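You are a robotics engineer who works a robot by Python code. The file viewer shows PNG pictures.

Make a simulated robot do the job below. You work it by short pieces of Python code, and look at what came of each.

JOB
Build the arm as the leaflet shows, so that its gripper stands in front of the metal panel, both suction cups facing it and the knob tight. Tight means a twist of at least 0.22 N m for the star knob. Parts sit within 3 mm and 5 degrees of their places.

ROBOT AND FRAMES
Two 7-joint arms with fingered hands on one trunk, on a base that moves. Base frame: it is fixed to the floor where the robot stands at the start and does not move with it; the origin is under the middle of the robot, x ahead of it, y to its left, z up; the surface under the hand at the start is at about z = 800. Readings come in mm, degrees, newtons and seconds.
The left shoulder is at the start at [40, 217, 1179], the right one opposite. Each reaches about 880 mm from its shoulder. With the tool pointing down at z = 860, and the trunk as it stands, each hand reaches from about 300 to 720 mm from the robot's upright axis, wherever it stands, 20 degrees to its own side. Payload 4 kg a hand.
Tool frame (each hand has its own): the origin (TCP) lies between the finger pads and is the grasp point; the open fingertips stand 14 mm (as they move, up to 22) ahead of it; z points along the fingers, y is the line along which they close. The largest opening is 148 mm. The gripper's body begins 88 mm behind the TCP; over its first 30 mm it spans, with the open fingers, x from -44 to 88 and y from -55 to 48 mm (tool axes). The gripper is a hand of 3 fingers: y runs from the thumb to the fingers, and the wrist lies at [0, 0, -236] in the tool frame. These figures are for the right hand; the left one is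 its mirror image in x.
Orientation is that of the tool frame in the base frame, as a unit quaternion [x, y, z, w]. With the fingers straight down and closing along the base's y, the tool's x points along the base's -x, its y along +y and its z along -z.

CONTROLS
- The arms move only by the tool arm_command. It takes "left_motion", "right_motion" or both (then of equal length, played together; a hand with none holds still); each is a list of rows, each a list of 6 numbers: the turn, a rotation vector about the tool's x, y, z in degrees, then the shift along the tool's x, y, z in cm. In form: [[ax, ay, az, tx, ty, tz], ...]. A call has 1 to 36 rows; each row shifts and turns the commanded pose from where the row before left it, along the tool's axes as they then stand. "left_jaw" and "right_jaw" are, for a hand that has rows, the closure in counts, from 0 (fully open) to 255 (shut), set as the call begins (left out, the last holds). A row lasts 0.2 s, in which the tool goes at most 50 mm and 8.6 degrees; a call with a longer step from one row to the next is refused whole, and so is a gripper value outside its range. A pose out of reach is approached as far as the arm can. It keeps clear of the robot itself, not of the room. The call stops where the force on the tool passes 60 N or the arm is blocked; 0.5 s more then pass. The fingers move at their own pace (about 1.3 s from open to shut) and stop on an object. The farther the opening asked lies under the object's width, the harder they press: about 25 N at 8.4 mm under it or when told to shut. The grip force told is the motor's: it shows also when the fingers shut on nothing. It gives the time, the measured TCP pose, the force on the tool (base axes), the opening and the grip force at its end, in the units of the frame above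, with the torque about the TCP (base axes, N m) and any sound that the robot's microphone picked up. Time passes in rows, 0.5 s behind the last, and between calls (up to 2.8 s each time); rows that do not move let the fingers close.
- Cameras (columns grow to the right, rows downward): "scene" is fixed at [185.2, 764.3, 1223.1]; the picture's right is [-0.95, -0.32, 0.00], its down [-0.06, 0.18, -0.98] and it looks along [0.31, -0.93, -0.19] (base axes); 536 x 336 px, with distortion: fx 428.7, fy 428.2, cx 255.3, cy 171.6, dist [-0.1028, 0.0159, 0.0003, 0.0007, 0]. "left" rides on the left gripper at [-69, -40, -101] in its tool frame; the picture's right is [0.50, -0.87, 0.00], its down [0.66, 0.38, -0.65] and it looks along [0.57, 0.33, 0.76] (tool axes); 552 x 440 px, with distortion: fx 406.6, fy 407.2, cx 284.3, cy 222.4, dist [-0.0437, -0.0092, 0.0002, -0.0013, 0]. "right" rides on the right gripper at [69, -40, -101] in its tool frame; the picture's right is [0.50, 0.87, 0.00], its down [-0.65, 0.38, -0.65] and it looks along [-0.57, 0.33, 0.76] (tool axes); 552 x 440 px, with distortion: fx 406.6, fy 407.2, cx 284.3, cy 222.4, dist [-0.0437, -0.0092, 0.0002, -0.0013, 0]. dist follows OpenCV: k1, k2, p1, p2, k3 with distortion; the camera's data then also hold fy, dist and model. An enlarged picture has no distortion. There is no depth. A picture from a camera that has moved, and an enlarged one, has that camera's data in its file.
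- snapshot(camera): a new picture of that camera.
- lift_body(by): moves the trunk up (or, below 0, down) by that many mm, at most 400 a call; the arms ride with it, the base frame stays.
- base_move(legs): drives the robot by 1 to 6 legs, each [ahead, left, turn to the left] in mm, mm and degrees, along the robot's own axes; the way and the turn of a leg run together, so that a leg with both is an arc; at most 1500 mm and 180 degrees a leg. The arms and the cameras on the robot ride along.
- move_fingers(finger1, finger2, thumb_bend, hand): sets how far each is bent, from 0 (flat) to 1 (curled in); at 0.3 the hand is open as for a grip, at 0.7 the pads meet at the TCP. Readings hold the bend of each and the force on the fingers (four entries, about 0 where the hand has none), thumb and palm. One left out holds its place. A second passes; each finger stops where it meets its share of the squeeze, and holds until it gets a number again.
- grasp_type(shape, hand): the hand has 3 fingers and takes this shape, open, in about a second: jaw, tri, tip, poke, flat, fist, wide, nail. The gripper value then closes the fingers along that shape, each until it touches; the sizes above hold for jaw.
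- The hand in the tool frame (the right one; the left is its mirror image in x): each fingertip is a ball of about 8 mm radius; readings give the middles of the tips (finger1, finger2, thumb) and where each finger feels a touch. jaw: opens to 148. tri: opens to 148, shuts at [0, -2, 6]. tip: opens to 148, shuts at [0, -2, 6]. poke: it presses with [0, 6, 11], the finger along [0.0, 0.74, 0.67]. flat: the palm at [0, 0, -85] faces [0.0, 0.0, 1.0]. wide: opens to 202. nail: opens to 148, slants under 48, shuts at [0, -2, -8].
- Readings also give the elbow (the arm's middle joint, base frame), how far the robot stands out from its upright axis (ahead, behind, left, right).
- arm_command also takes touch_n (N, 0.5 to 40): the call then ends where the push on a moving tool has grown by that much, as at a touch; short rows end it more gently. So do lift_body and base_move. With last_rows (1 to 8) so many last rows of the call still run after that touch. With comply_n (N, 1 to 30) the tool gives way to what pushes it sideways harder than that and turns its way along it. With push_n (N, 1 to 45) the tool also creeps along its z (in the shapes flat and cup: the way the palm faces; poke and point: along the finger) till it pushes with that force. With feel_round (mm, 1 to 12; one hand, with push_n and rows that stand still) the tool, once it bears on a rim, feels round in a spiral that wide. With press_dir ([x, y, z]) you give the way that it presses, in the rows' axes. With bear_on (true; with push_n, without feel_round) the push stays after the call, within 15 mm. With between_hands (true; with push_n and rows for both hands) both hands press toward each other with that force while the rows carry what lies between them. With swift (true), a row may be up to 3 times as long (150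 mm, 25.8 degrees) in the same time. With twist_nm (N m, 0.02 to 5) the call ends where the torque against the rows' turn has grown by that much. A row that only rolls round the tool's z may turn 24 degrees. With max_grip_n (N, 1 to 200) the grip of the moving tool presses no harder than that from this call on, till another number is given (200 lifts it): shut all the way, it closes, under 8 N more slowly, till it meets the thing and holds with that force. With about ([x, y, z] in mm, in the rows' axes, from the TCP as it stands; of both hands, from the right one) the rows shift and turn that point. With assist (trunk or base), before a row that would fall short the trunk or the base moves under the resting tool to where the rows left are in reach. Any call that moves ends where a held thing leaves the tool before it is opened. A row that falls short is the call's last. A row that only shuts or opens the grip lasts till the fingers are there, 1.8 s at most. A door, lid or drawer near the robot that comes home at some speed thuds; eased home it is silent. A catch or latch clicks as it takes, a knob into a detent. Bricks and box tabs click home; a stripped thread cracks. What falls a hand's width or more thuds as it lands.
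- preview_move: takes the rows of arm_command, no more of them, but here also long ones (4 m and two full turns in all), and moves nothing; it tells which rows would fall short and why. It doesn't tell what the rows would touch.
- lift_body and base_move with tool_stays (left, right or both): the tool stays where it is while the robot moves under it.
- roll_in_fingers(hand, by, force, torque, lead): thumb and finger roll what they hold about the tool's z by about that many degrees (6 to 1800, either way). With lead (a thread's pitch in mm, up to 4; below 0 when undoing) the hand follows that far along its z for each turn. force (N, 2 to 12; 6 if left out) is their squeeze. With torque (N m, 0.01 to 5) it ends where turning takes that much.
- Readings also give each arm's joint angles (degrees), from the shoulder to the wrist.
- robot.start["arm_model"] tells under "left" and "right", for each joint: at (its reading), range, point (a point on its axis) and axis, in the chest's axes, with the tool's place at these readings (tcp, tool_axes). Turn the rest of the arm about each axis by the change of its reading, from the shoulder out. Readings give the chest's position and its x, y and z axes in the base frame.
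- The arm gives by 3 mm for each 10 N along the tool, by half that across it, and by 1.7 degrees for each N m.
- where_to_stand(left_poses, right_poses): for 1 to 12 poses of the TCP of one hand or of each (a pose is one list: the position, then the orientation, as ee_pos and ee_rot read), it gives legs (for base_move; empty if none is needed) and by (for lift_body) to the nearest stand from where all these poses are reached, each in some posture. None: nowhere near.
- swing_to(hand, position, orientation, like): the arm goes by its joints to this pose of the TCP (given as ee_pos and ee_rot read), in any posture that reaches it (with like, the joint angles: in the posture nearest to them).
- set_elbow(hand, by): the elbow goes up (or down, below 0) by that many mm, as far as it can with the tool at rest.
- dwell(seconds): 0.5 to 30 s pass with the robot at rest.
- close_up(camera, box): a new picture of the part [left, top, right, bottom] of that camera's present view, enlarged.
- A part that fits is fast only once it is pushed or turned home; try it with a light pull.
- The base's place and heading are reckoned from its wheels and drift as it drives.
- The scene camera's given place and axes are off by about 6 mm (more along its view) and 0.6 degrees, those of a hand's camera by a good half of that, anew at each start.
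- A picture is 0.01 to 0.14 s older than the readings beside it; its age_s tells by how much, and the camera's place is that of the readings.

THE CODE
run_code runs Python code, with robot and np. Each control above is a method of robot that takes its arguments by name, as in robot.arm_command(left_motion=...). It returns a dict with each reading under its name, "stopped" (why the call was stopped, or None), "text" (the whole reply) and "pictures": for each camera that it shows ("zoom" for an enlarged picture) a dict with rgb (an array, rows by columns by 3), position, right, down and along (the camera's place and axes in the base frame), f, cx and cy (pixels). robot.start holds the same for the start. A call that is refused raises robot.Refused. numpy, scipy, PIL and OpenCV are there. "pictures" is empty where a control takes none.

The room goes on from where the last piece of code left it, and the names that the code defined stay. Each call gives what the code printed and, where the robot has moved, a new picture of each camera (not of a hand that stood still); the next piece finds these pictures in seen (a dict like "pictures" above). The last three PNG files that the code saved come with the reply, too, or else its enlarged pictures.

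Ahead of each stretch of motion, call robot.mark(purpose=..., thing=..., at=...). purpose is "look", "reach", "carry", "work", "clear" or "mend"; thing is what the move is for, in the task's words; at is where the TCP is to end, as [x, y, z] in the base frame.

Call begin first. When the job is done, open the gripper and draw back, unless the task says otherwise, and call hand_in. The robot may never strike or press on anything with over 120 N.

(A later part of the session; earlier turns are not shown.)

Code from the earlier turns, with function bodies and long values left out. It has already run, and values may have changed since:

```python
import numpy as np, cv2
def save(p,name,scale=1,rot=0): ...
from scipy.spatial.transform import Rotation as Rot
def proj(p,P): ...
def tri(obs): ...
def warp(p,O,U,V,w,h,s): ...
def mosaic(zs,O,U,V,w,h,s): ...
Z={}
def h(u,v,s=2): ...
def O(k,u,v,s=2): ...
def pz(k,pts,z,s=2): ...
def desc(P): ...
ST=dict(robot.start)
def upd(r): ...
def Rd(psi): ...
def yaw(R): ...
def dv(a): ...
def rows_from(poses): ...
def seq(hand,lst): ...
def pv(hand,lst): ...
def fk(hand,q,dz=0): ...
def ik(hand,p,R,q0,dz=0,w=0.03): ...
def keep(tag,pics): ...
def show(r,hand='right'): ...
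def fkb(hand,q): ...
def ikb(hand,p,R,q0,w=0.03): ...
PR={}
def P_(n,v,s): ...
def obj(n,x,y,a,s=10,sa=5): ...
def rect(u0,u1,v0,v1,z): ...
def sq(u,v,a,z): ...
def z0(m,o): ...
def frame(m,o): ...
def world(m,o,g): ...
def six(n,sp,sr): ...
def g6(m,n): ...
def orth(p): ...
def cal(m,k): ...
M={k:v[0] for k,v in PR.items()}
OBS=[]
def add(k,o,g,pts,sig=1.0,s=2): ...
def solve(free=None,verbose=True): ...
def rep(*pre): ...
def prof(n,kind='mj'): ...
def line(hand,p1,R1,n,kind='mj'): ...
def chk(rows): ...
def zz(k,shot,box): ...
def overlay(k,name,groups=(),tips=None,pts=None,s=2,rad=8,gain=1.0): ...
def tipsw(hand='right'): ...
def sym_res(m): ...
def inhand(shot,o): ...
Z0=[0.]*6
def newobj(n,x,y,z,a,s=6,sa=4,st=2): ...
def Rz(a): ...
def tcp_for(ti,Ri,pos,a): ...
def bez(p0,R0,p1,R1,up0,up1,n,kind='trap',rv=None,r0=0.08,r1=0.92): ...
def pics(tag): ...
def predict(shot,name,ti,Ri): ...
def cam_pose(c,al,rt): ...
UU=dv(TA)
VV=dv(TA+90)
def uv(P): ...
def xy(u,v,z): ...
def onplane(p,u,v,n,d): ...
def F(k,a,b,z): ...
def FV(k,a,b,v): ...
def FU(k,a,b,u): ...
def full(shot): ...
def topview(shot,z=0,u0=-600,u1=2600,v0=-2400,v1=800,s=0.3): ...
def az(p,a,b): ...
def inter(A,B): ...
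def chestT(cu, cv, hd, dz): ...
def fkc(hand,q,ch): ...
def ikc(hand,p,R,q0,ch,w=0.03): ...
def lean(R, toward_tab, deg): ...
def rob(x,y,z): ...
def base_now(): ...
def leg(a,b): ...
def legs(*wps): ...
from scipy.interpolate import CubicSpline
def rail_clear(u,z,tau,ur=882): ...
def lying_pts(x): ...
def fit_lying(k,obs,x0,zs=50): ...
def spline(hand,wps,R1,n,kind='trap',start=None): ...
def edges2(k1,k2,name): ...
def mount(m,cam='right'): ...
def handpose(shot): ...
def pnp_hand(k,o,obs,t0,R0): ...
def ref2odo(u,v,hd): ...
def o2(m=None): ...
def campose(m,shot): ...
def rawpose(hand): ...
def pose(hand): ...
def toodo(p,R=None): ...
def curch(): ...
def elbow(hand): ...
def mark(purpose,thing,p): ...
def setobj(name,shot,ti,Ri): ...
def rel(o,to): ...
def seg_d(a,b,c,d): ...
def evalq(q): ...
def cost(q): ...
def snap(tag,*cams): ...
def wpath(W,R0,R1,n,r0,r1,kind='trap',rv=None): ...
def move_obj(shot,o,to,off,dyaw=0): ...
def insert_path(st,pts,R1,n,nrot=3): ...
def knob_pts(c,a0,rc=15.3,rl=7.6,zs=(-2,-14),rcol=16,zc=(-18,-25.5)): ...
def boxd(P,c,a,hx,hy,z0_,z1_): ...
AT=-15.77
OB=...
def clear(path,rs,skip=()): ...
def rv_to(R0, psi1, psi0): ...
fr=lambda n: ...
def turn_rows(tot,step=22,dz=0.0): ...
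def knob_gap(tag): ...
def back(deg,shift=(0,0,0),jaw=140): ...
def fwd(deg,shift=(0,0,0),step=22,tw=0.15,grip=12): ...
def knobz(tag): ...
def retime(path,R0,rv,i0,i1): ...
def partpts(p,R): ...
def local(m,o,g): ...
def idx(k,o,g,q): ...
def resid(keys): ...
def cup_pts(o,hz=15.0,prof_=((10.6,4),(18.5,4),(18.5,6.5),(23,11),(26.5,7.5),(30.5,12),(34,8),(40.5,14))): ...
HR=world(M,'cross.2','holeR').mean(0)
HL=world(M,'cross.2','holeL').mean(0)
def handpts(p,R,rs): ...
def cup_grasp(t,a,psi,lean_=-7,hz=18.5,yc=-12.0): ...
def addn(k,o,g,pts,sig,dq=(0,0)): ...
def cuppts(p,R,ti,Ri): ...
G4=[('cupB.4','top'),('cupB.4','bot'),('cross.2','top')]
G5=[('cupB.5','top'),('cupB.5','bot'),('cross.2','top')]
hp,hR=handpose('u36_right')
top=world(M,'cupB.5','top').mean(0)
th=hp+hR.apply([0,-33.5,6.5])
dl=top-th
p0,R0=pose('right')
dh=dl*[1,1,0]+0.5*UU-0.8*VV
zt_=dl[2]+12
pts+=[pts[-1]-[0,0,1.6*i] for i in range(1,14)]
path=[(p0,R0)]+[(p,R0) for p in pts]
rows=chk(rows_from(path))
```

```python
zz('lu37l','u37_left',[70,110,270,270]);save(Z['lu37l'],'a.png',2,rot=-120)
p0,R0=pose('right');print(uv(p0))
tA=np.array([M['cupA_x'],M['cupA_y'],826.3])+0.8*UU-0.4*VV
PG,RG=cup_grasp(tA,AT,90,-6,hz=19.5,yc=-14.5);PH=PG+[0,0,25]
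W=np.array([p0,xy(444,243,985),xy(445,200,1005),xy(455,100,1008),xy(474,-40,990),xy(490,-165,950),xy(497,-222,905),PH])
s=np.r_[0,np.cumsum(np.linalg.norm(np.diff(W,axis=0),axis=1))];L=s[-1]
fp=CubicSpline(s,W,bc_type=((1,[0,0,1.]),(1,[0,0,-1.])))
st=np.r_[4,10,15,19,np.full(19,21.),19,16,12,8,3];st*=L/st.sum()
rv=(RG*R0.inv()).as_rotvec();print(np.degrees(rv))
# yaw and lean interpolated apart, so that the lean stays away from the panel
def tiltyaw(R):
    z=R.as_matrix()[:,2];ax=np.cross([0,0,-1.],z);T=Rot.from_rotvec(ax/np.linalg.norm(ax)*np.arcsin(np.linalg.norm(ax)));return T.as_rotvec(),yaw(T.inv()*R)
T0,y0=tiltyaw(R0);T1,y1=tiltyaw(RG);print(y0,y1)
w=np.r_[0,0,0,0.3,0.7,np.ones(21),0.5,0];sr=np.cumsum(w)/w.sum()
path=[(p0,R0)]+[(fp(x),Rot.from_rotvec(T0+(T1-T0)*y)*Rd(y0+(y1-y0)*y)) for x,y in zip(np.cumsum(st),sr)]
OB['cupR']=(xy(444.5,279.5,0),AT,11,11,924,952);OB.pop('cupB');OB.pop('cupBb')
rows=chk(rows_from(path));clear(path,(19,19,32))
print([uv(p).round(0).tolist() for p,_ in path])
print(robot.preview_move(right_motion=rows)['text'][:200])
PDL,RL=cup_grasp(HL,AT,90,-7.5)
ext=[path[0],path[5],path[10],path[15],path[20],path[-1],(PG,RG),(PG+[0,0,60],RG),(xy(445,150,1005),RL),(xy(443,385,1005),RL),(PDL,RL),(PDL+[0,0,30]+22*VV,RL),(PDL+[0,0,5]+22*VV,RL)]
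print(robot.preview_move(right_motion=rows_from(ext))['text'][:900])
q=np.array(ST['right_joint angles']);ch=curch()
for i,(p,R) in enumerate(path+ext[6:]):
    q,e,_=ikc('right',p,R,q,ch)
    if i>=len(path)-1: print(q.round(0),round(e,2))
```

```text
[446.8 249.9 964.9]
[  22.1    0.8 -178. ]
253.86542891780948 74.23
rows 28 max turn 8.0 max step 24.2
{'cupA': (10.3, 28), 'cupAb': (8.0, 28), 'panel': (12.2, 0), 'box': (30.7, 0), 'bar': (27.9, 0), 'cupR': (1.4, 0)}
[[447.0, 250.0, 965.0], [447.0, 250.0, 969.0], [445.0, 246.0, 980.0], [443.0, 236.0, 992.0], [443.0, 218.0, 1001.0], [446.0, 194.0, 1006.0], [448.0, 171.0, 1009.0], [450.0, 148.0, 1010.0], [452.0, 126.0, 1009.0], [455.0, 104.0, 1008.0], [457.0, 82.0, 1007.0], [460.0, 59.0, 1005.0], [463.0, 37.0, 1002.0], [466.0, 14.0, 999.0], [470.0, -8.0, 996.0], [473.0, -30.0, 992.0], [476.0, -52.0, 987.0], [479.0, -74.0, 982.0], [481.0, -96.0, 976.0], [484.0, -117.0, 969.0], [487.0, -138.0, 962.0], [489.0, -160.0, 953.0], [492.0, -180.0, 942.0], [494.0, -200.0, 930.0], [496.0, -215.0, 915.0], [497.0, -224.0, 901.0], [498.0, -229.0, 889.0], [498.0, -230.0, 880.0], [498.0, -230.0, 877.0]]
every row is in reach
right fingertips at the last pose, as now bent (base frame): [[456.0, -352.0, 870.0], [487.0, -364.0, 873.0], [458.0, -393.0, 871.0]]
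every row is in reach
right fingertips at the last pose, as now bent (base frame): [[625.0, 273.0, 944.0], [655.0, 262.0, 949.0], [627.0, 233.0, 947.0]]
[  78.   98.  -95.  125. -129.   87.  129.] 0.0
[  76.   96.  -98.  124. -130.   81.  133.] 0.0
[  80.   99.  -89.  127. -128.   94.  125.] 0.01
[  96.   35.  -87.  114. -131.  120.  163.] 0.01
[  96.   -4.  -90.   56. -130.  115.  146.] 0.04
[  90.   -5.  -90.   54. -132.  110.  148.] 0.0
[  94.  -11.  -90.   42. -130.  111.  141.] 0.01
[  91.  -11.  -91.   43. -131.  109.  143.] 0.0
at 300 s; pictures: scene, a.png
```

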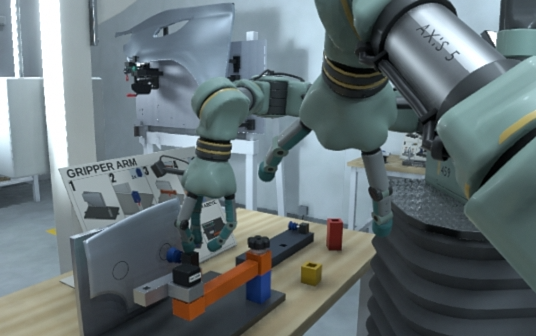

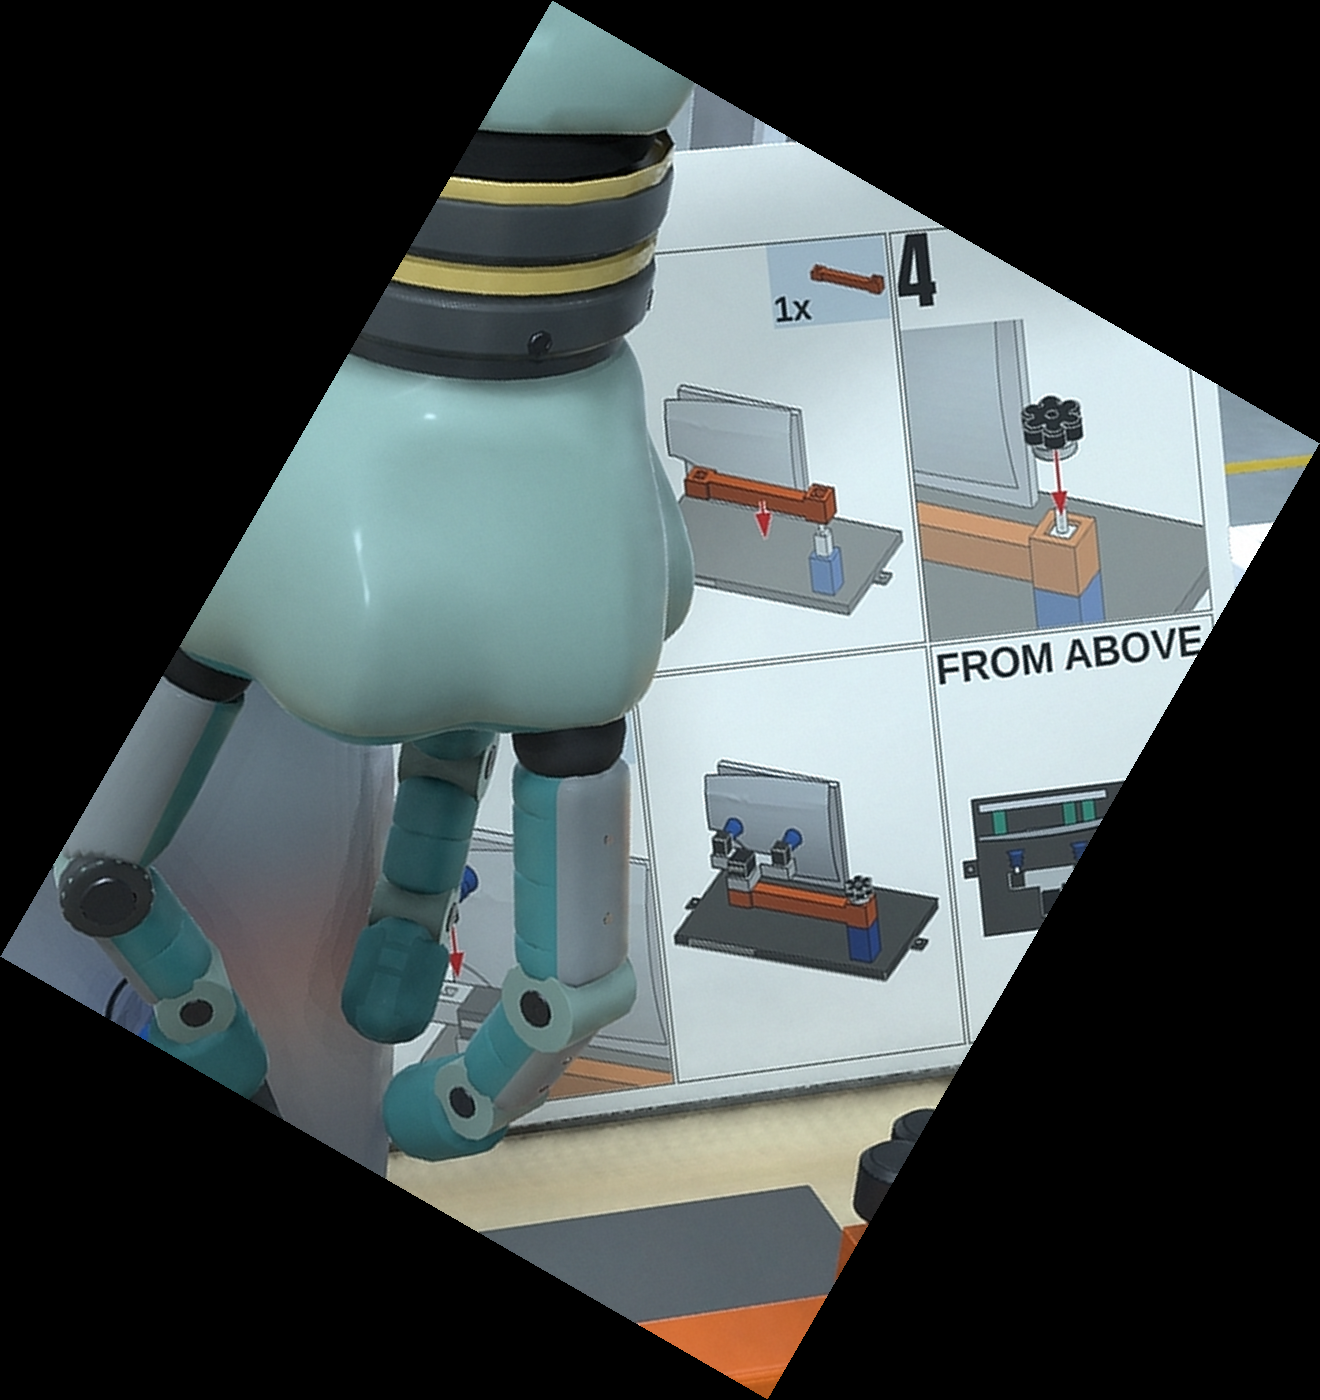

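```python
mark('reach','suction cup',PG)
r=show(robot.arm_command(right_motion=rows))
snap('u38','scene','right','left')
newobj('cupA.1',M['cupA_x'],M['cupA_y'],826.1,AT,s=2,sa=2,st=2);PR['cupA.1_z']=(826.1,0.4);M['cupA.1_ry']=1.7
GA=[('cupA.1','top'),('cupA.1','bot'),('tray','top')]
zz('ru38','u38_right',[130,40,400,255]);overlay('ru38','a.png',GA,tips=tipsw(),gain=1.6)
zz('su38','u38_scene',[278,205,328,245]);overlay('su38','b.png',GA,tips=tipsw(),gain=1.5)
zz('su38b','u38_scene',[130,245,220,330]);overlay('su38b','c.png',G4+[('cross.2','bot'),('beam.5','stop'),('beam.5','sbot')],gain=1.4)
```

```text
stopped None | t 306.3 | pos [ 416.6 -356.9  877.3] yaw 74.25 zaxis [  96.9  -33.9 -994.7] F [0.3, -0.1, 0.9] T [-0.02, 0.04, -0.01]
  gap 25.9 grip 0.1 ff [0.1, 0.0, 0.1, 0.0, 0.0, 0.1] tips [[15.5, 10.6, 5.7], [-17.3, 10.1, 5.2], [0.0, -27.7, 5.1]] q [73.3, 98.0, -89.8, 126.7, -129.1, 86.8, 130.1]
   right joints allow a turn about the tool's z of : [40.0, -300.0]
at 306 s; pictures: scene, right, a.png, b.png, c.png
```

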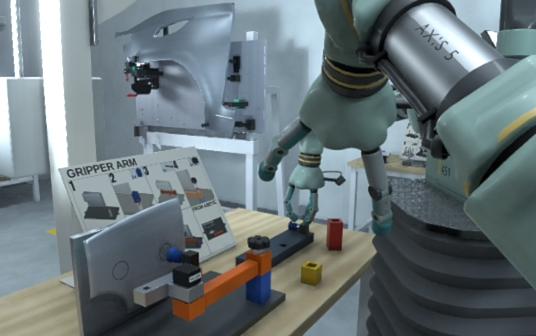

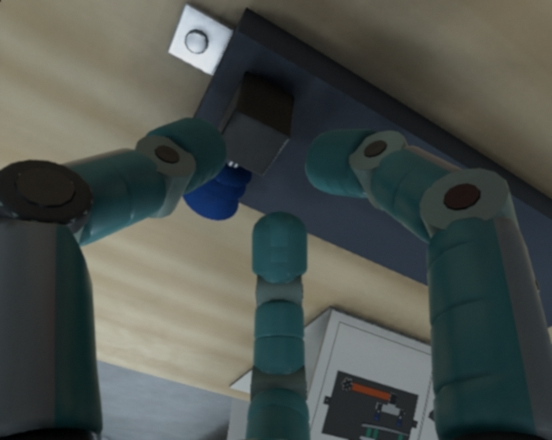

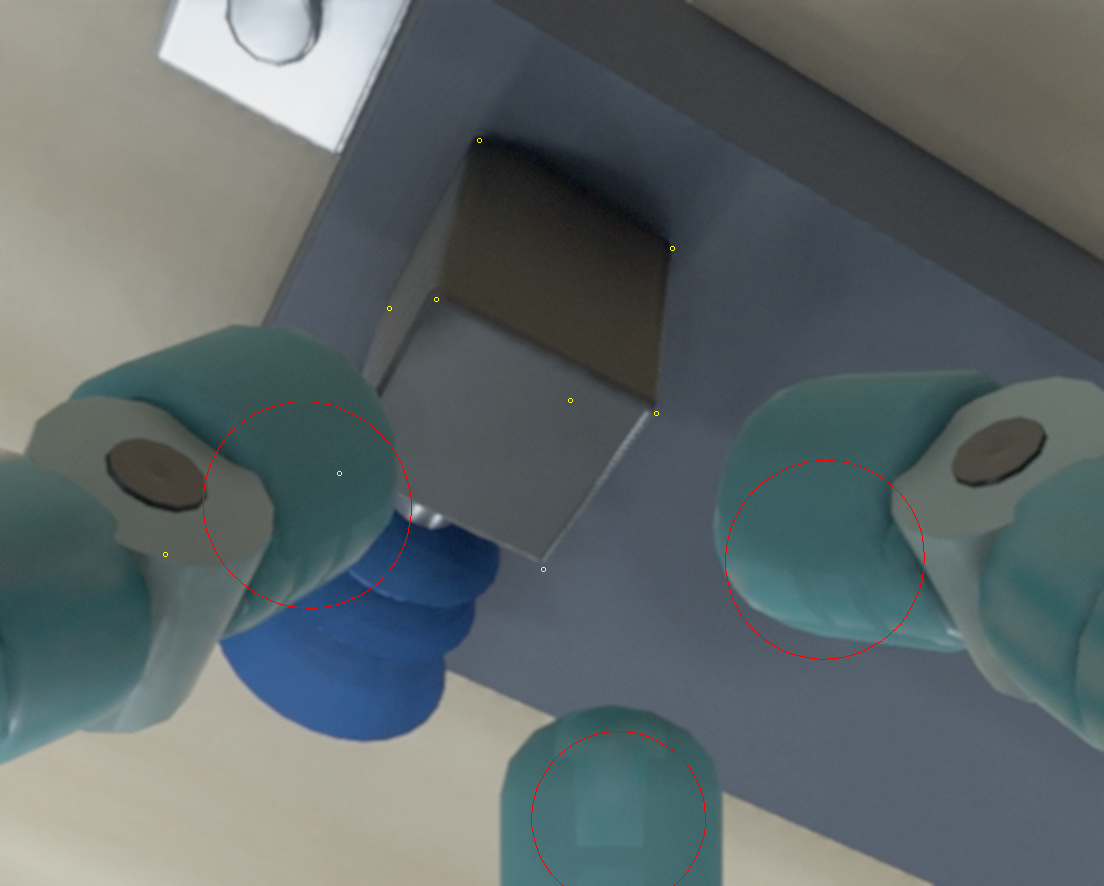

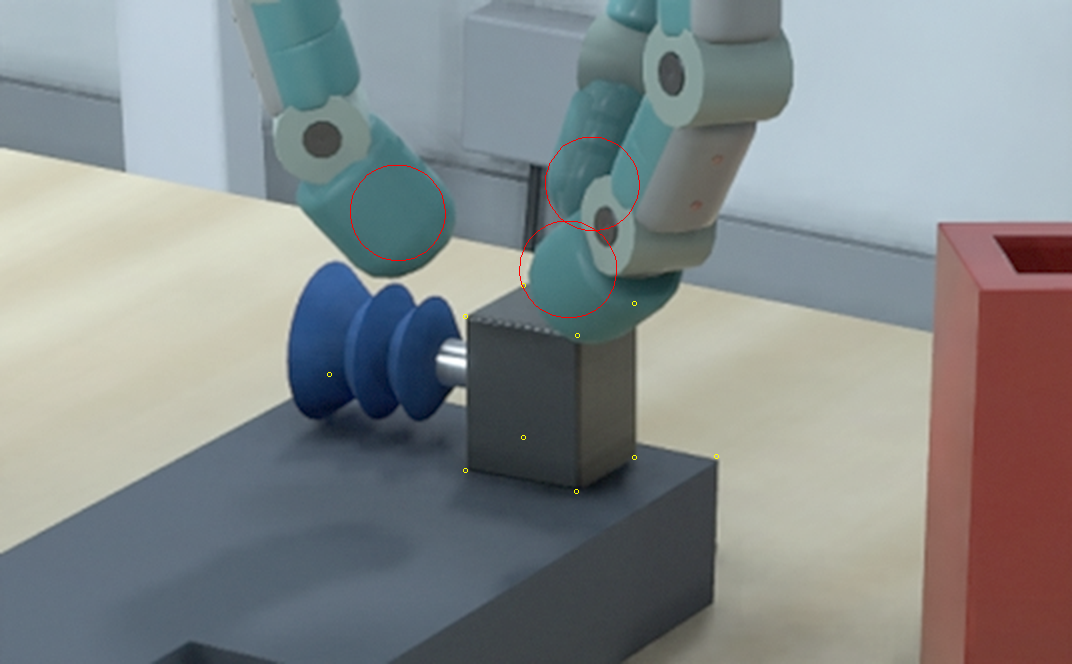

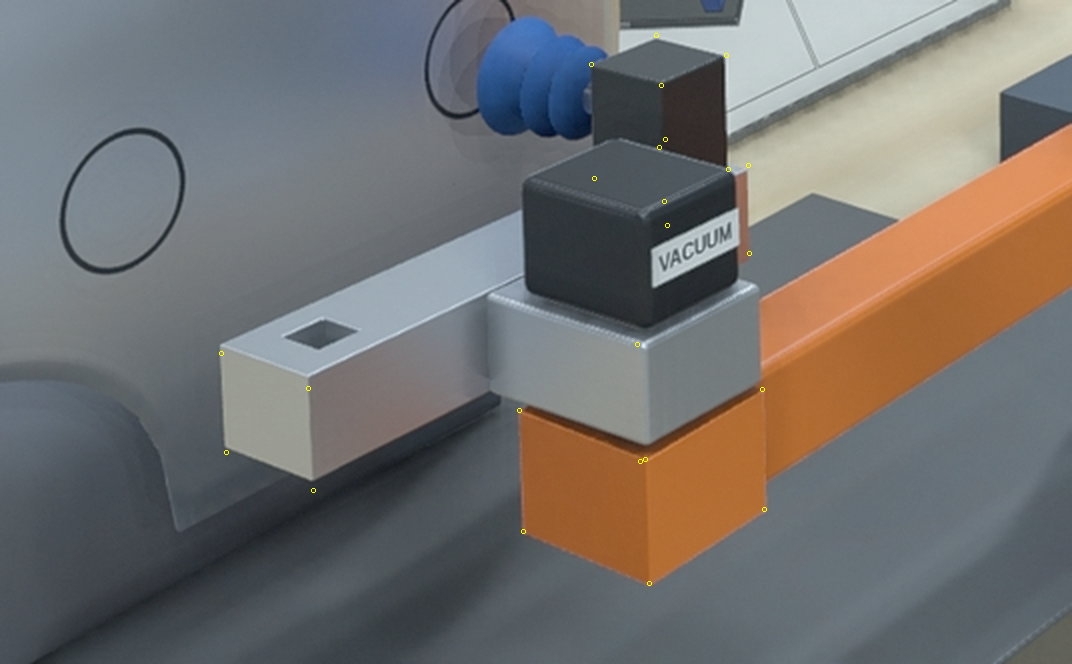

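```python
addn('ru38','cupA.1','top',[(440,291),(657,405),(543,562)],1.3,(0,-8))
addn('ru38','cupA.1','bot',[(478,138),(671,245)],2.0,(0,-3))
add('su38','cupA.1','top',[(467,317),(579,333)],1.2);add('su38','cupA.1','bot',[(467,469),(578,488),(636,455)],1.2)
addn('ru20b','cupA.1','top',[(86,420),(430,518),(359,667)],2.5,(3,10));addn('ru20b','cupA.1','bot',[(241,86),(555,179)],2.5,(-8,8))
zz('ru38f','u38_right',[100,0,400,240]);add('ru38f','tray','top',[(545,31)],2.0)
for i in range(3): PR['u38_right_p%d'%i]=(0,1.5)
solve(free=lambda n:n.startswith(('u38_right','cupA.1')),verbose=False);resid(('ru38','su38','ru20b','ru38f'))
print({k:round(float(M[k]),2) for k in M if k.startswith(('cupA.1','u38_right'))})
hp,hR=handpose('u38_right');print(uv(hp),uv(pose('right')[0]))
t,Rc=frame(M,'cupA.1');gp=t+Rc@[0,0,19.5];gt=hR.inv().apply(gp-hp);print('grip point in tool',gt,'block axes in tool',(hR.inv().as_matrix()@Rc).round(3).tolist())
overlay('ru38','a.png',GA,gain=1.6);overlay('ru38f','b.png',GA,gain=1.6)
p0,R0=pose('right')
W=[p0,xy(495,-220,920),xy(485,-120,975),xy(465,40,1003),xy(445,200,1012),xy(440,320,1012),xy(442,385,995),PDL+[0,0,21]]
pv=wpath(W,R0,RL,30,0.1,0.6);print(robot.preview_move(right_motion=rows_from(pv))['text'][:600])
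```

```text
ru38f tray top 0 [-15.7  49.9]
{'cupA.1_x': 412.54, 'cupA.1_y': -370.96, 'cupA.1_z': 826.39, 'cupA.1_a': -15.99, 'cupA.1_rx': -0.27, 'cupA.1_ry': 1.24, 'u38_right_p0': -0.73, 'u38_right_r0': -0.0, 'u38_right_p1': 0.49, 'u38_right_r1': 0.0, 'u38_right_p2': -0.26, 'u38_right_r2': -0.03}
[ 497.6 -232.1  877.2] [ 497.8 -230.4  877.3]
grip point in tool [  2.5 -12.7  31.3] block axes in tool [[-0.993, -0.005, -0.122], [-0.005, 1.0, 0.002], [0.122, 0.002, -0.993]]
every row is in reach
right fingertips at the last pose, as now bent (base frame): [[617.0, 252.0, 964.0], [648.0, 241.0, 968.0], [619.0, 211.0, 966.0]]
at 306 s; pictures: scene, a.png, b.png
```

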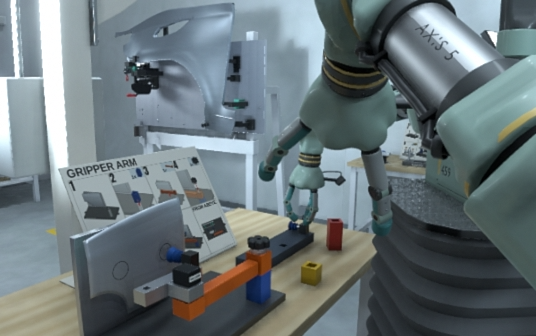

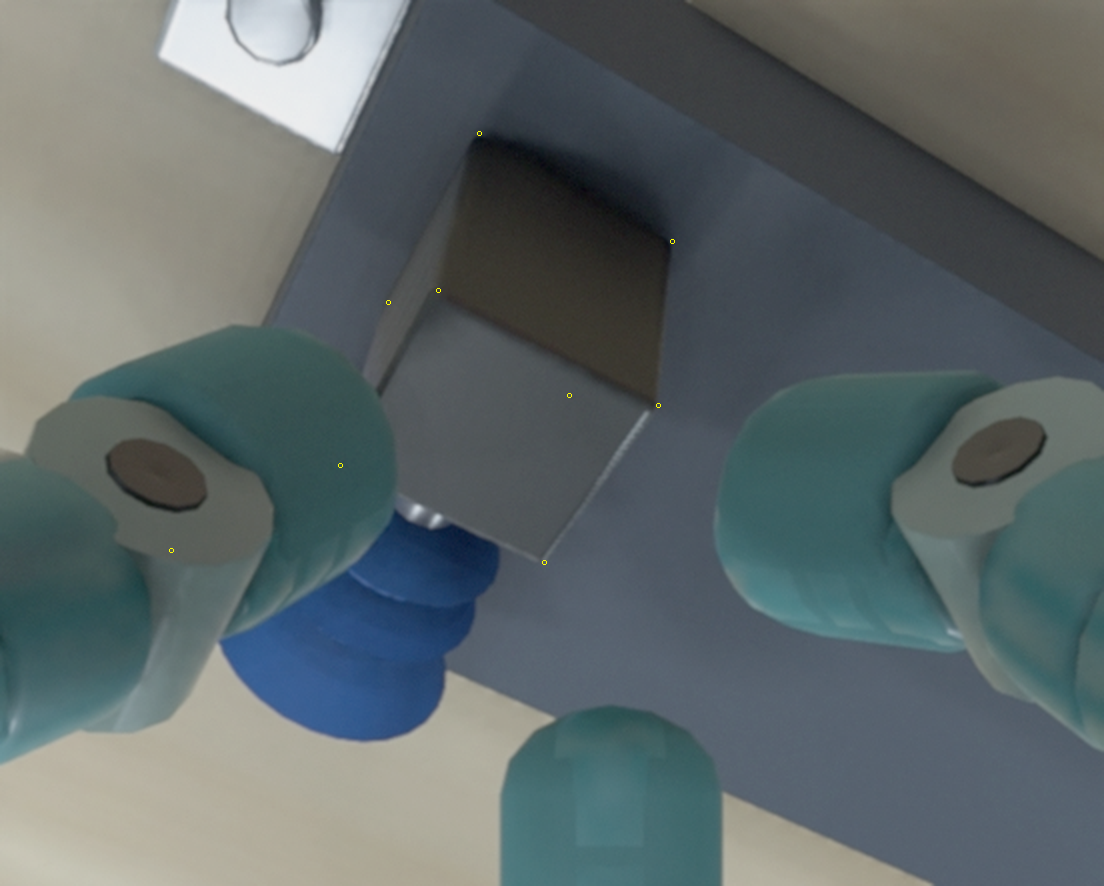

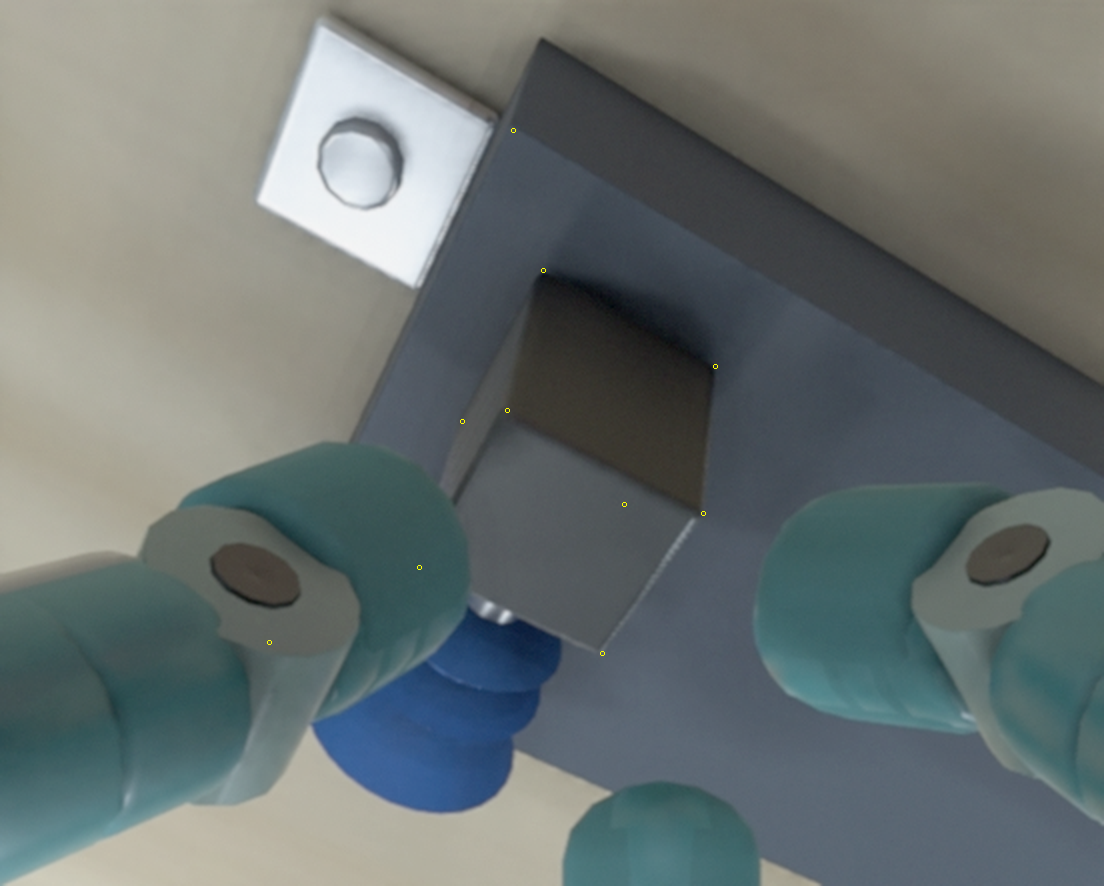

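```python
OBS[:]=[o for o in OBS if o[0]!='ru38f']
add('ru38f','tray','top',[(507,124)],2.5);add('ru38f','tray','bot',[(542,37)],2.5)
solve(free=lambda n:n.startswith(('u38_right','cupA.1')),verbose=False);resid(('ru38','su38','ru20b','ru38f'))
hp,hR=handpose('u38_right');print(uv(hp),uv(pose('right')[0]))
t,Rc=frame(M,'cupA.1');gp=t+Rc@[0,0,19.5];gt=hR.inv().apply(gp-hp);print('grip point in tool',gt)
r=show(robot.move_fingers(finger1=0.685,finger2=0.685,thumb_bend=0.545,hand='right'));print(ST['right_bend'])
```

```text
[ 497.4 -231.7  877.4] [ 497.8 -230.4  877.3]
grip point in tool [  2.5 -12.7  31.3]
stopped None | t 307.1 | pos [ 416.7 -356.7  877.3] yaw 74.25 zaxis [  96.9  -33.9 -994.7] F [-0.8, -0.6, -0.6] T [-0.01, 0.0, 0.01]
  gap 29.6 grip 0.0 ff [0.1, 0.0, 0.0, 0.1, 0.0, 0.0] tips [[10.5, 6.4, 6.2], [-11.3, 6.1, 6.6], [0.5, -36.6, 5.9]] q [73.3, 97.9, -89.8, 126.6, -129.1, 86.8, 130.0]
   left_mean force : [-0.01, 0.13, 0.24]
   right_mean force : [-0.15, -0.06, 0.02]
[0.68, 0.68, 0.55]
at 307 s; pictures: scene, right
```

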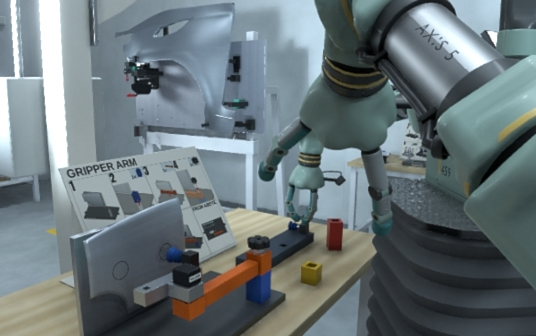

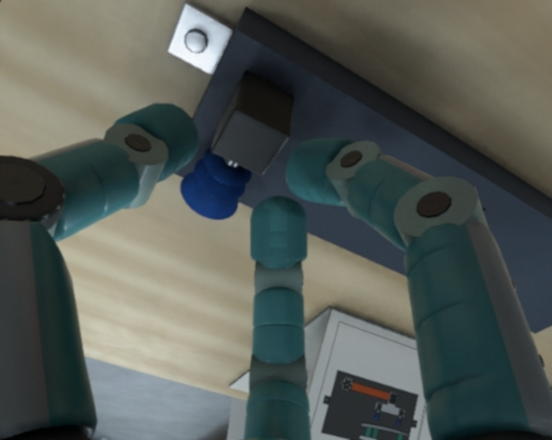

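```python
sh=np.array([gt[0],0,gt[2]-6.3]);f=np.diff(np.r_[0,prof(6,'mj')])
ys=[0.6,0.5,0,0,-0.8,-1.1]
rows=[[0.,0.,0.,float(sh[0]*a/10),y/10,float(sh[2]*a/10)] for a,y in zip(f,ys)]
r=show(robot.arm_command(right_motion=chk(rows)))
snap('u39','right');zz('ru39','u39_right',[130,60,400,275]);overlay('ru39','a.png',GA,gain=1.6)
```

```text
rows 6 max turn 0.0 max step 6.3
stopped None | t 308.7 | pos [ 416.9 -356.6  852.1] yaw 74.25 zaxis [  96.9  -33.9 -994.7] F [-0.2, 0.7, 0.4] T [0.0, -0.01, 0.01]
  gap 29.6 grip 0.6 ff [0.1, 0.1, 0.1, 0.1, 0.0, 0.0] tips [[10.5, 6.4, 6.2], [-10.2, 6.0, 6.1], [0.5, -36.6, 5.9]] q [70.9, 96.6, -92.9, 125.2, -130.2, 81.3, 133.2]
   right joints allow a turn about the tool's z of : [40.0, -300.0]
at 309 s; pictures: scene, right, a.png
```

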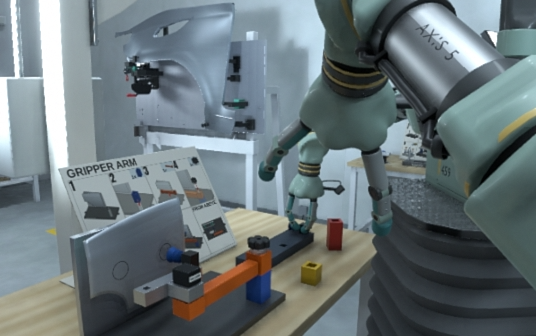

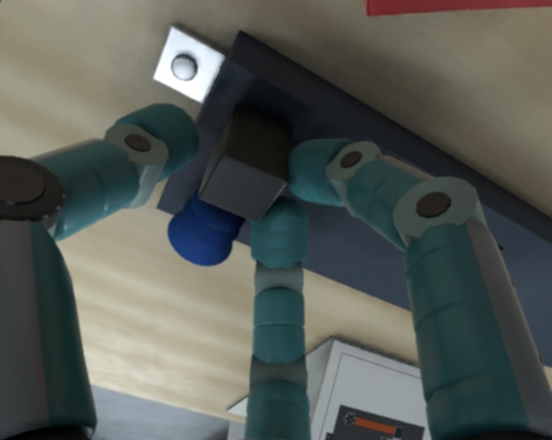

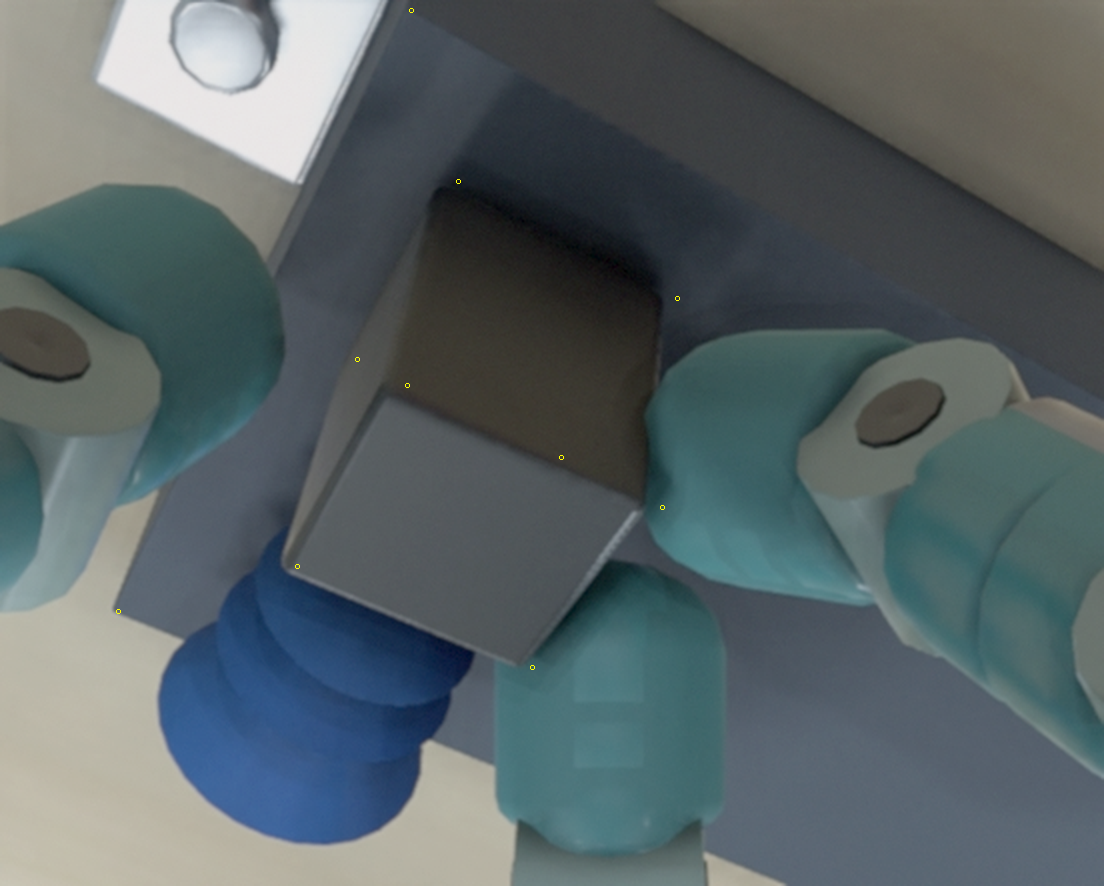

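```python
t,Rc=frame(M,'cupA.1');newobj('cupA.2',t[0],t[1],t[2],M['cupA.1_a'],s=0.6,sa=1.5,st=2.5);PR['cupA.2_z']=(t[2],0.2)
addn('ru39','cupA.2','top',[(388,385),(645,504),(519,667),(279,567)],1.3,(-17,0))
addn('ru39','cupA.2','bot',[(440,182),(662,297)],2.0,(-17,0))
add('ru39','tray','top',[(112,611)],2.5)
for i in range(3): PR['u39_right_p%d'%i]=(0,1.5)
solve(free=lambda n:n.startswith(('u39_right','cupA.2')),verbose=False);resid(('ru39',))
hp,hR=handpose('u39_right');t,Rc=frame(M,'cupA.2');print('grip point in tool',hR.inv().apply(t+Rc@[0,0,19.5]-hp),M['cupA.2_rx'],M['cupA.2_ry'],M['cupA.2_a'])
```

```text
grip point in tool [  0.8 -13.2   5.5] -0.2609380790494021 0.9173181084268104 -15.637284814795287
at 309 s; pictures: none, as the robot has not moved
```

```python
r=show(robot.move_fingers(finger1=0.705,finger2=0.705,thumb_bend=0.675,hand='right'));print(ST['right_bend'])
snap('u40','right','scene');zz('ru40','u40_right',[130,60,400,275]);edges2('ru39','ru40','a.png')
zz('su40','u40_scene',[278,205,328,245]);overlay('su40','b.png',GA,gain=1.5)
```

```text
stopped None | t 309.9 | pos [ 416.8 -357.1  852.3] yaw 74.25 zaxis [  94.9  -33.7 -994.9] F [-0.7, -0.3, 0.8] T [-0.07, 0.01, -0.01]
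  gap 18.8 grip 10.7 ff [5.5, 5.3, 0.0, 0.0, 10.7, 0.1] tips [[6.6, 3.2, 6.0], [-6.5, 4.4, 6.0], [-0.2, -29.4, 10.1]] q [70.9, 96.6, -92.8, 125.2, -130.3, 81.5, 133.2]
   left_mean force : [0.07, 0.15, -0.14]
   right_mean force : [-0.26, -0.19, 0.36]
   right_touch : [[5.9, -1.3, 6.3], [-6.7, -1.3, 6.2], [-0.2, -24.2, 10.5]]
[0.7, 0.7, 0.63]
at 310 s; pictures: scene, right, a.png, b.png
```

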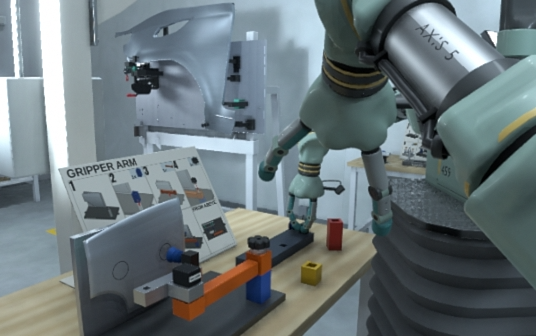

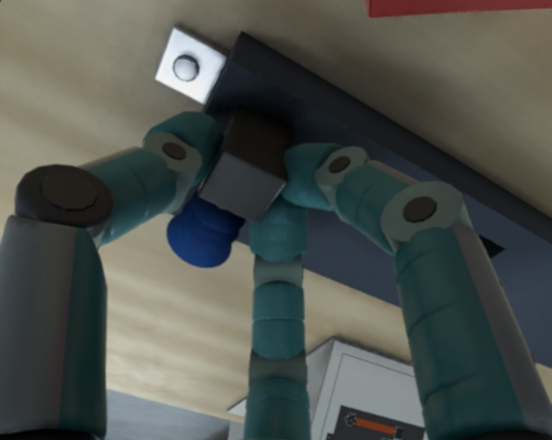

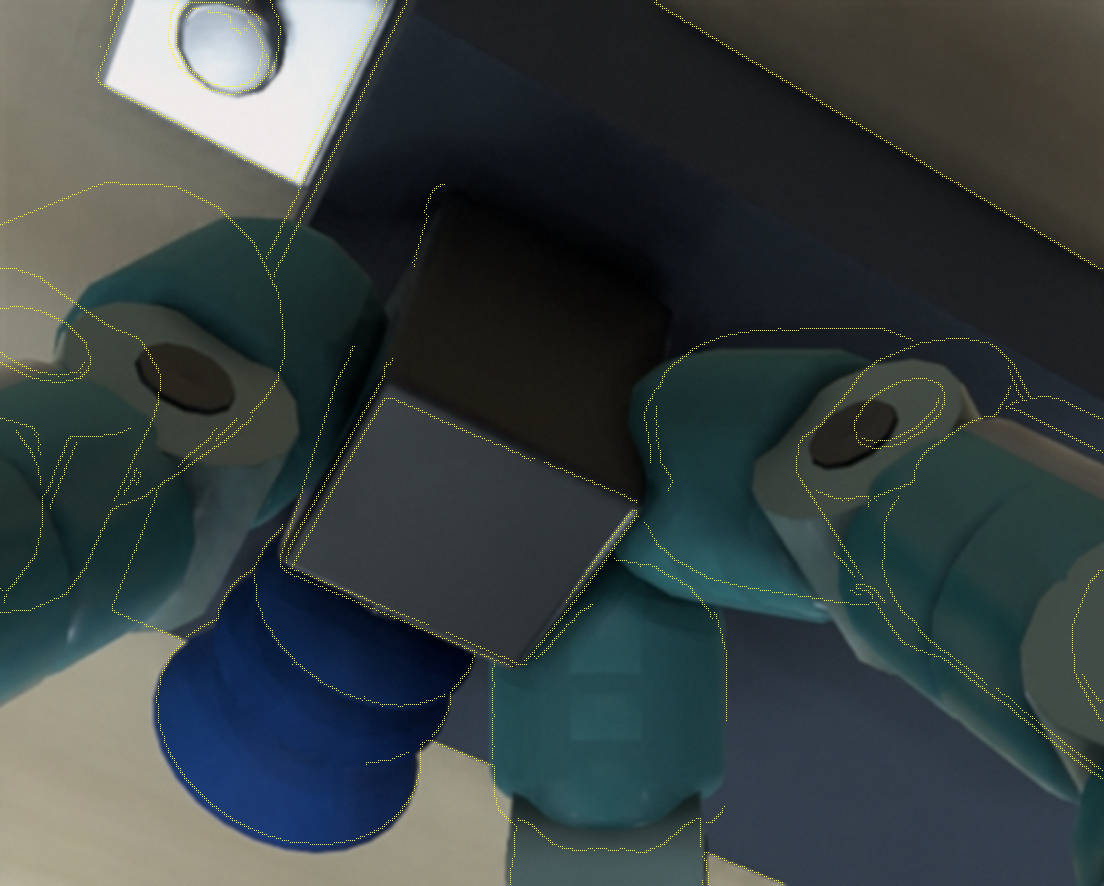

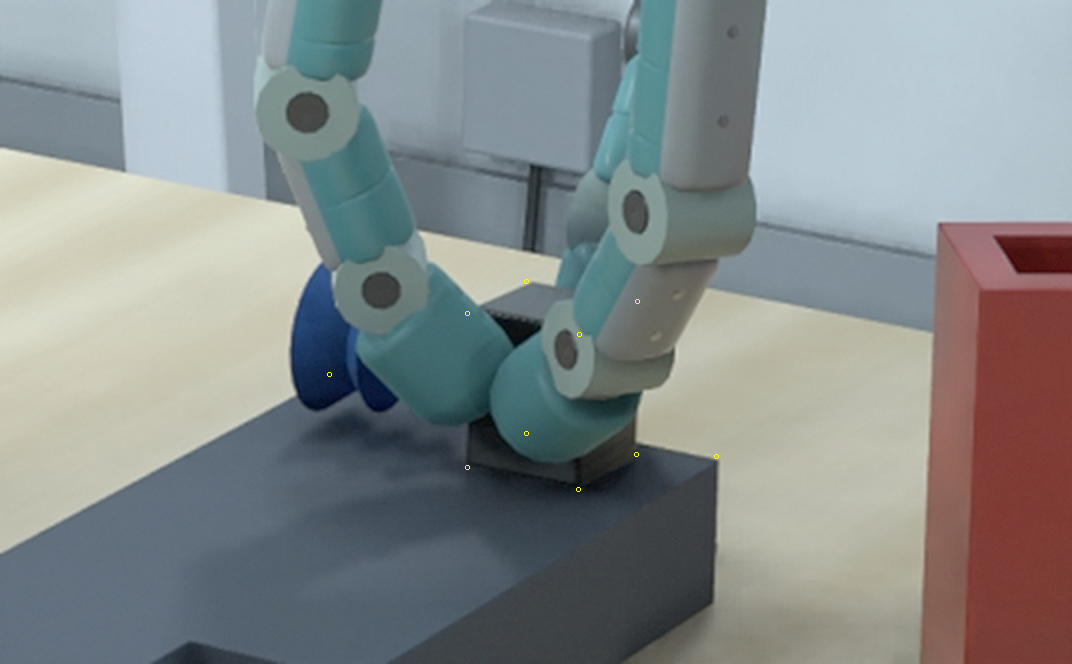

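```python
snap('u40','left')
t2,R2=frame(M,'cross.2');newobj('cross.3',t2[0],t2[1],t2[2]+1.2,M['cross.2_a'],s=2,sa=2,st=3);M['cross.3_rx']=2.0;M['cross.3_ry']=1.8
newobj('beam.6',423.2,17.0,876.0,74.0,s=0.4,sa=1,st=0.4)
G=[('cross.3',g) for g in ('top','bot','holeL')]+[('beam.6',g) for g in('stop','sbot')]
zz('su40b','u40_scene',[130,245,220,330]);overlay('su40b','a.png',G,gain=1.4)
zz('lu40','u40_left',[270,165,400,305]);overlay('lu40','b.png',G,gain=1.0)
zz('lu40b','u40_left',[205,10,325,110]);overlay('lu40b','c.png',[('post','ptop'),('post','pbot'),('blue.7','bot'),('beam.6','ttop'),('beam.6','tbot')],gain=1.2)
```

```text
at 310 s; pictures: a.png, b.png, c.png
```

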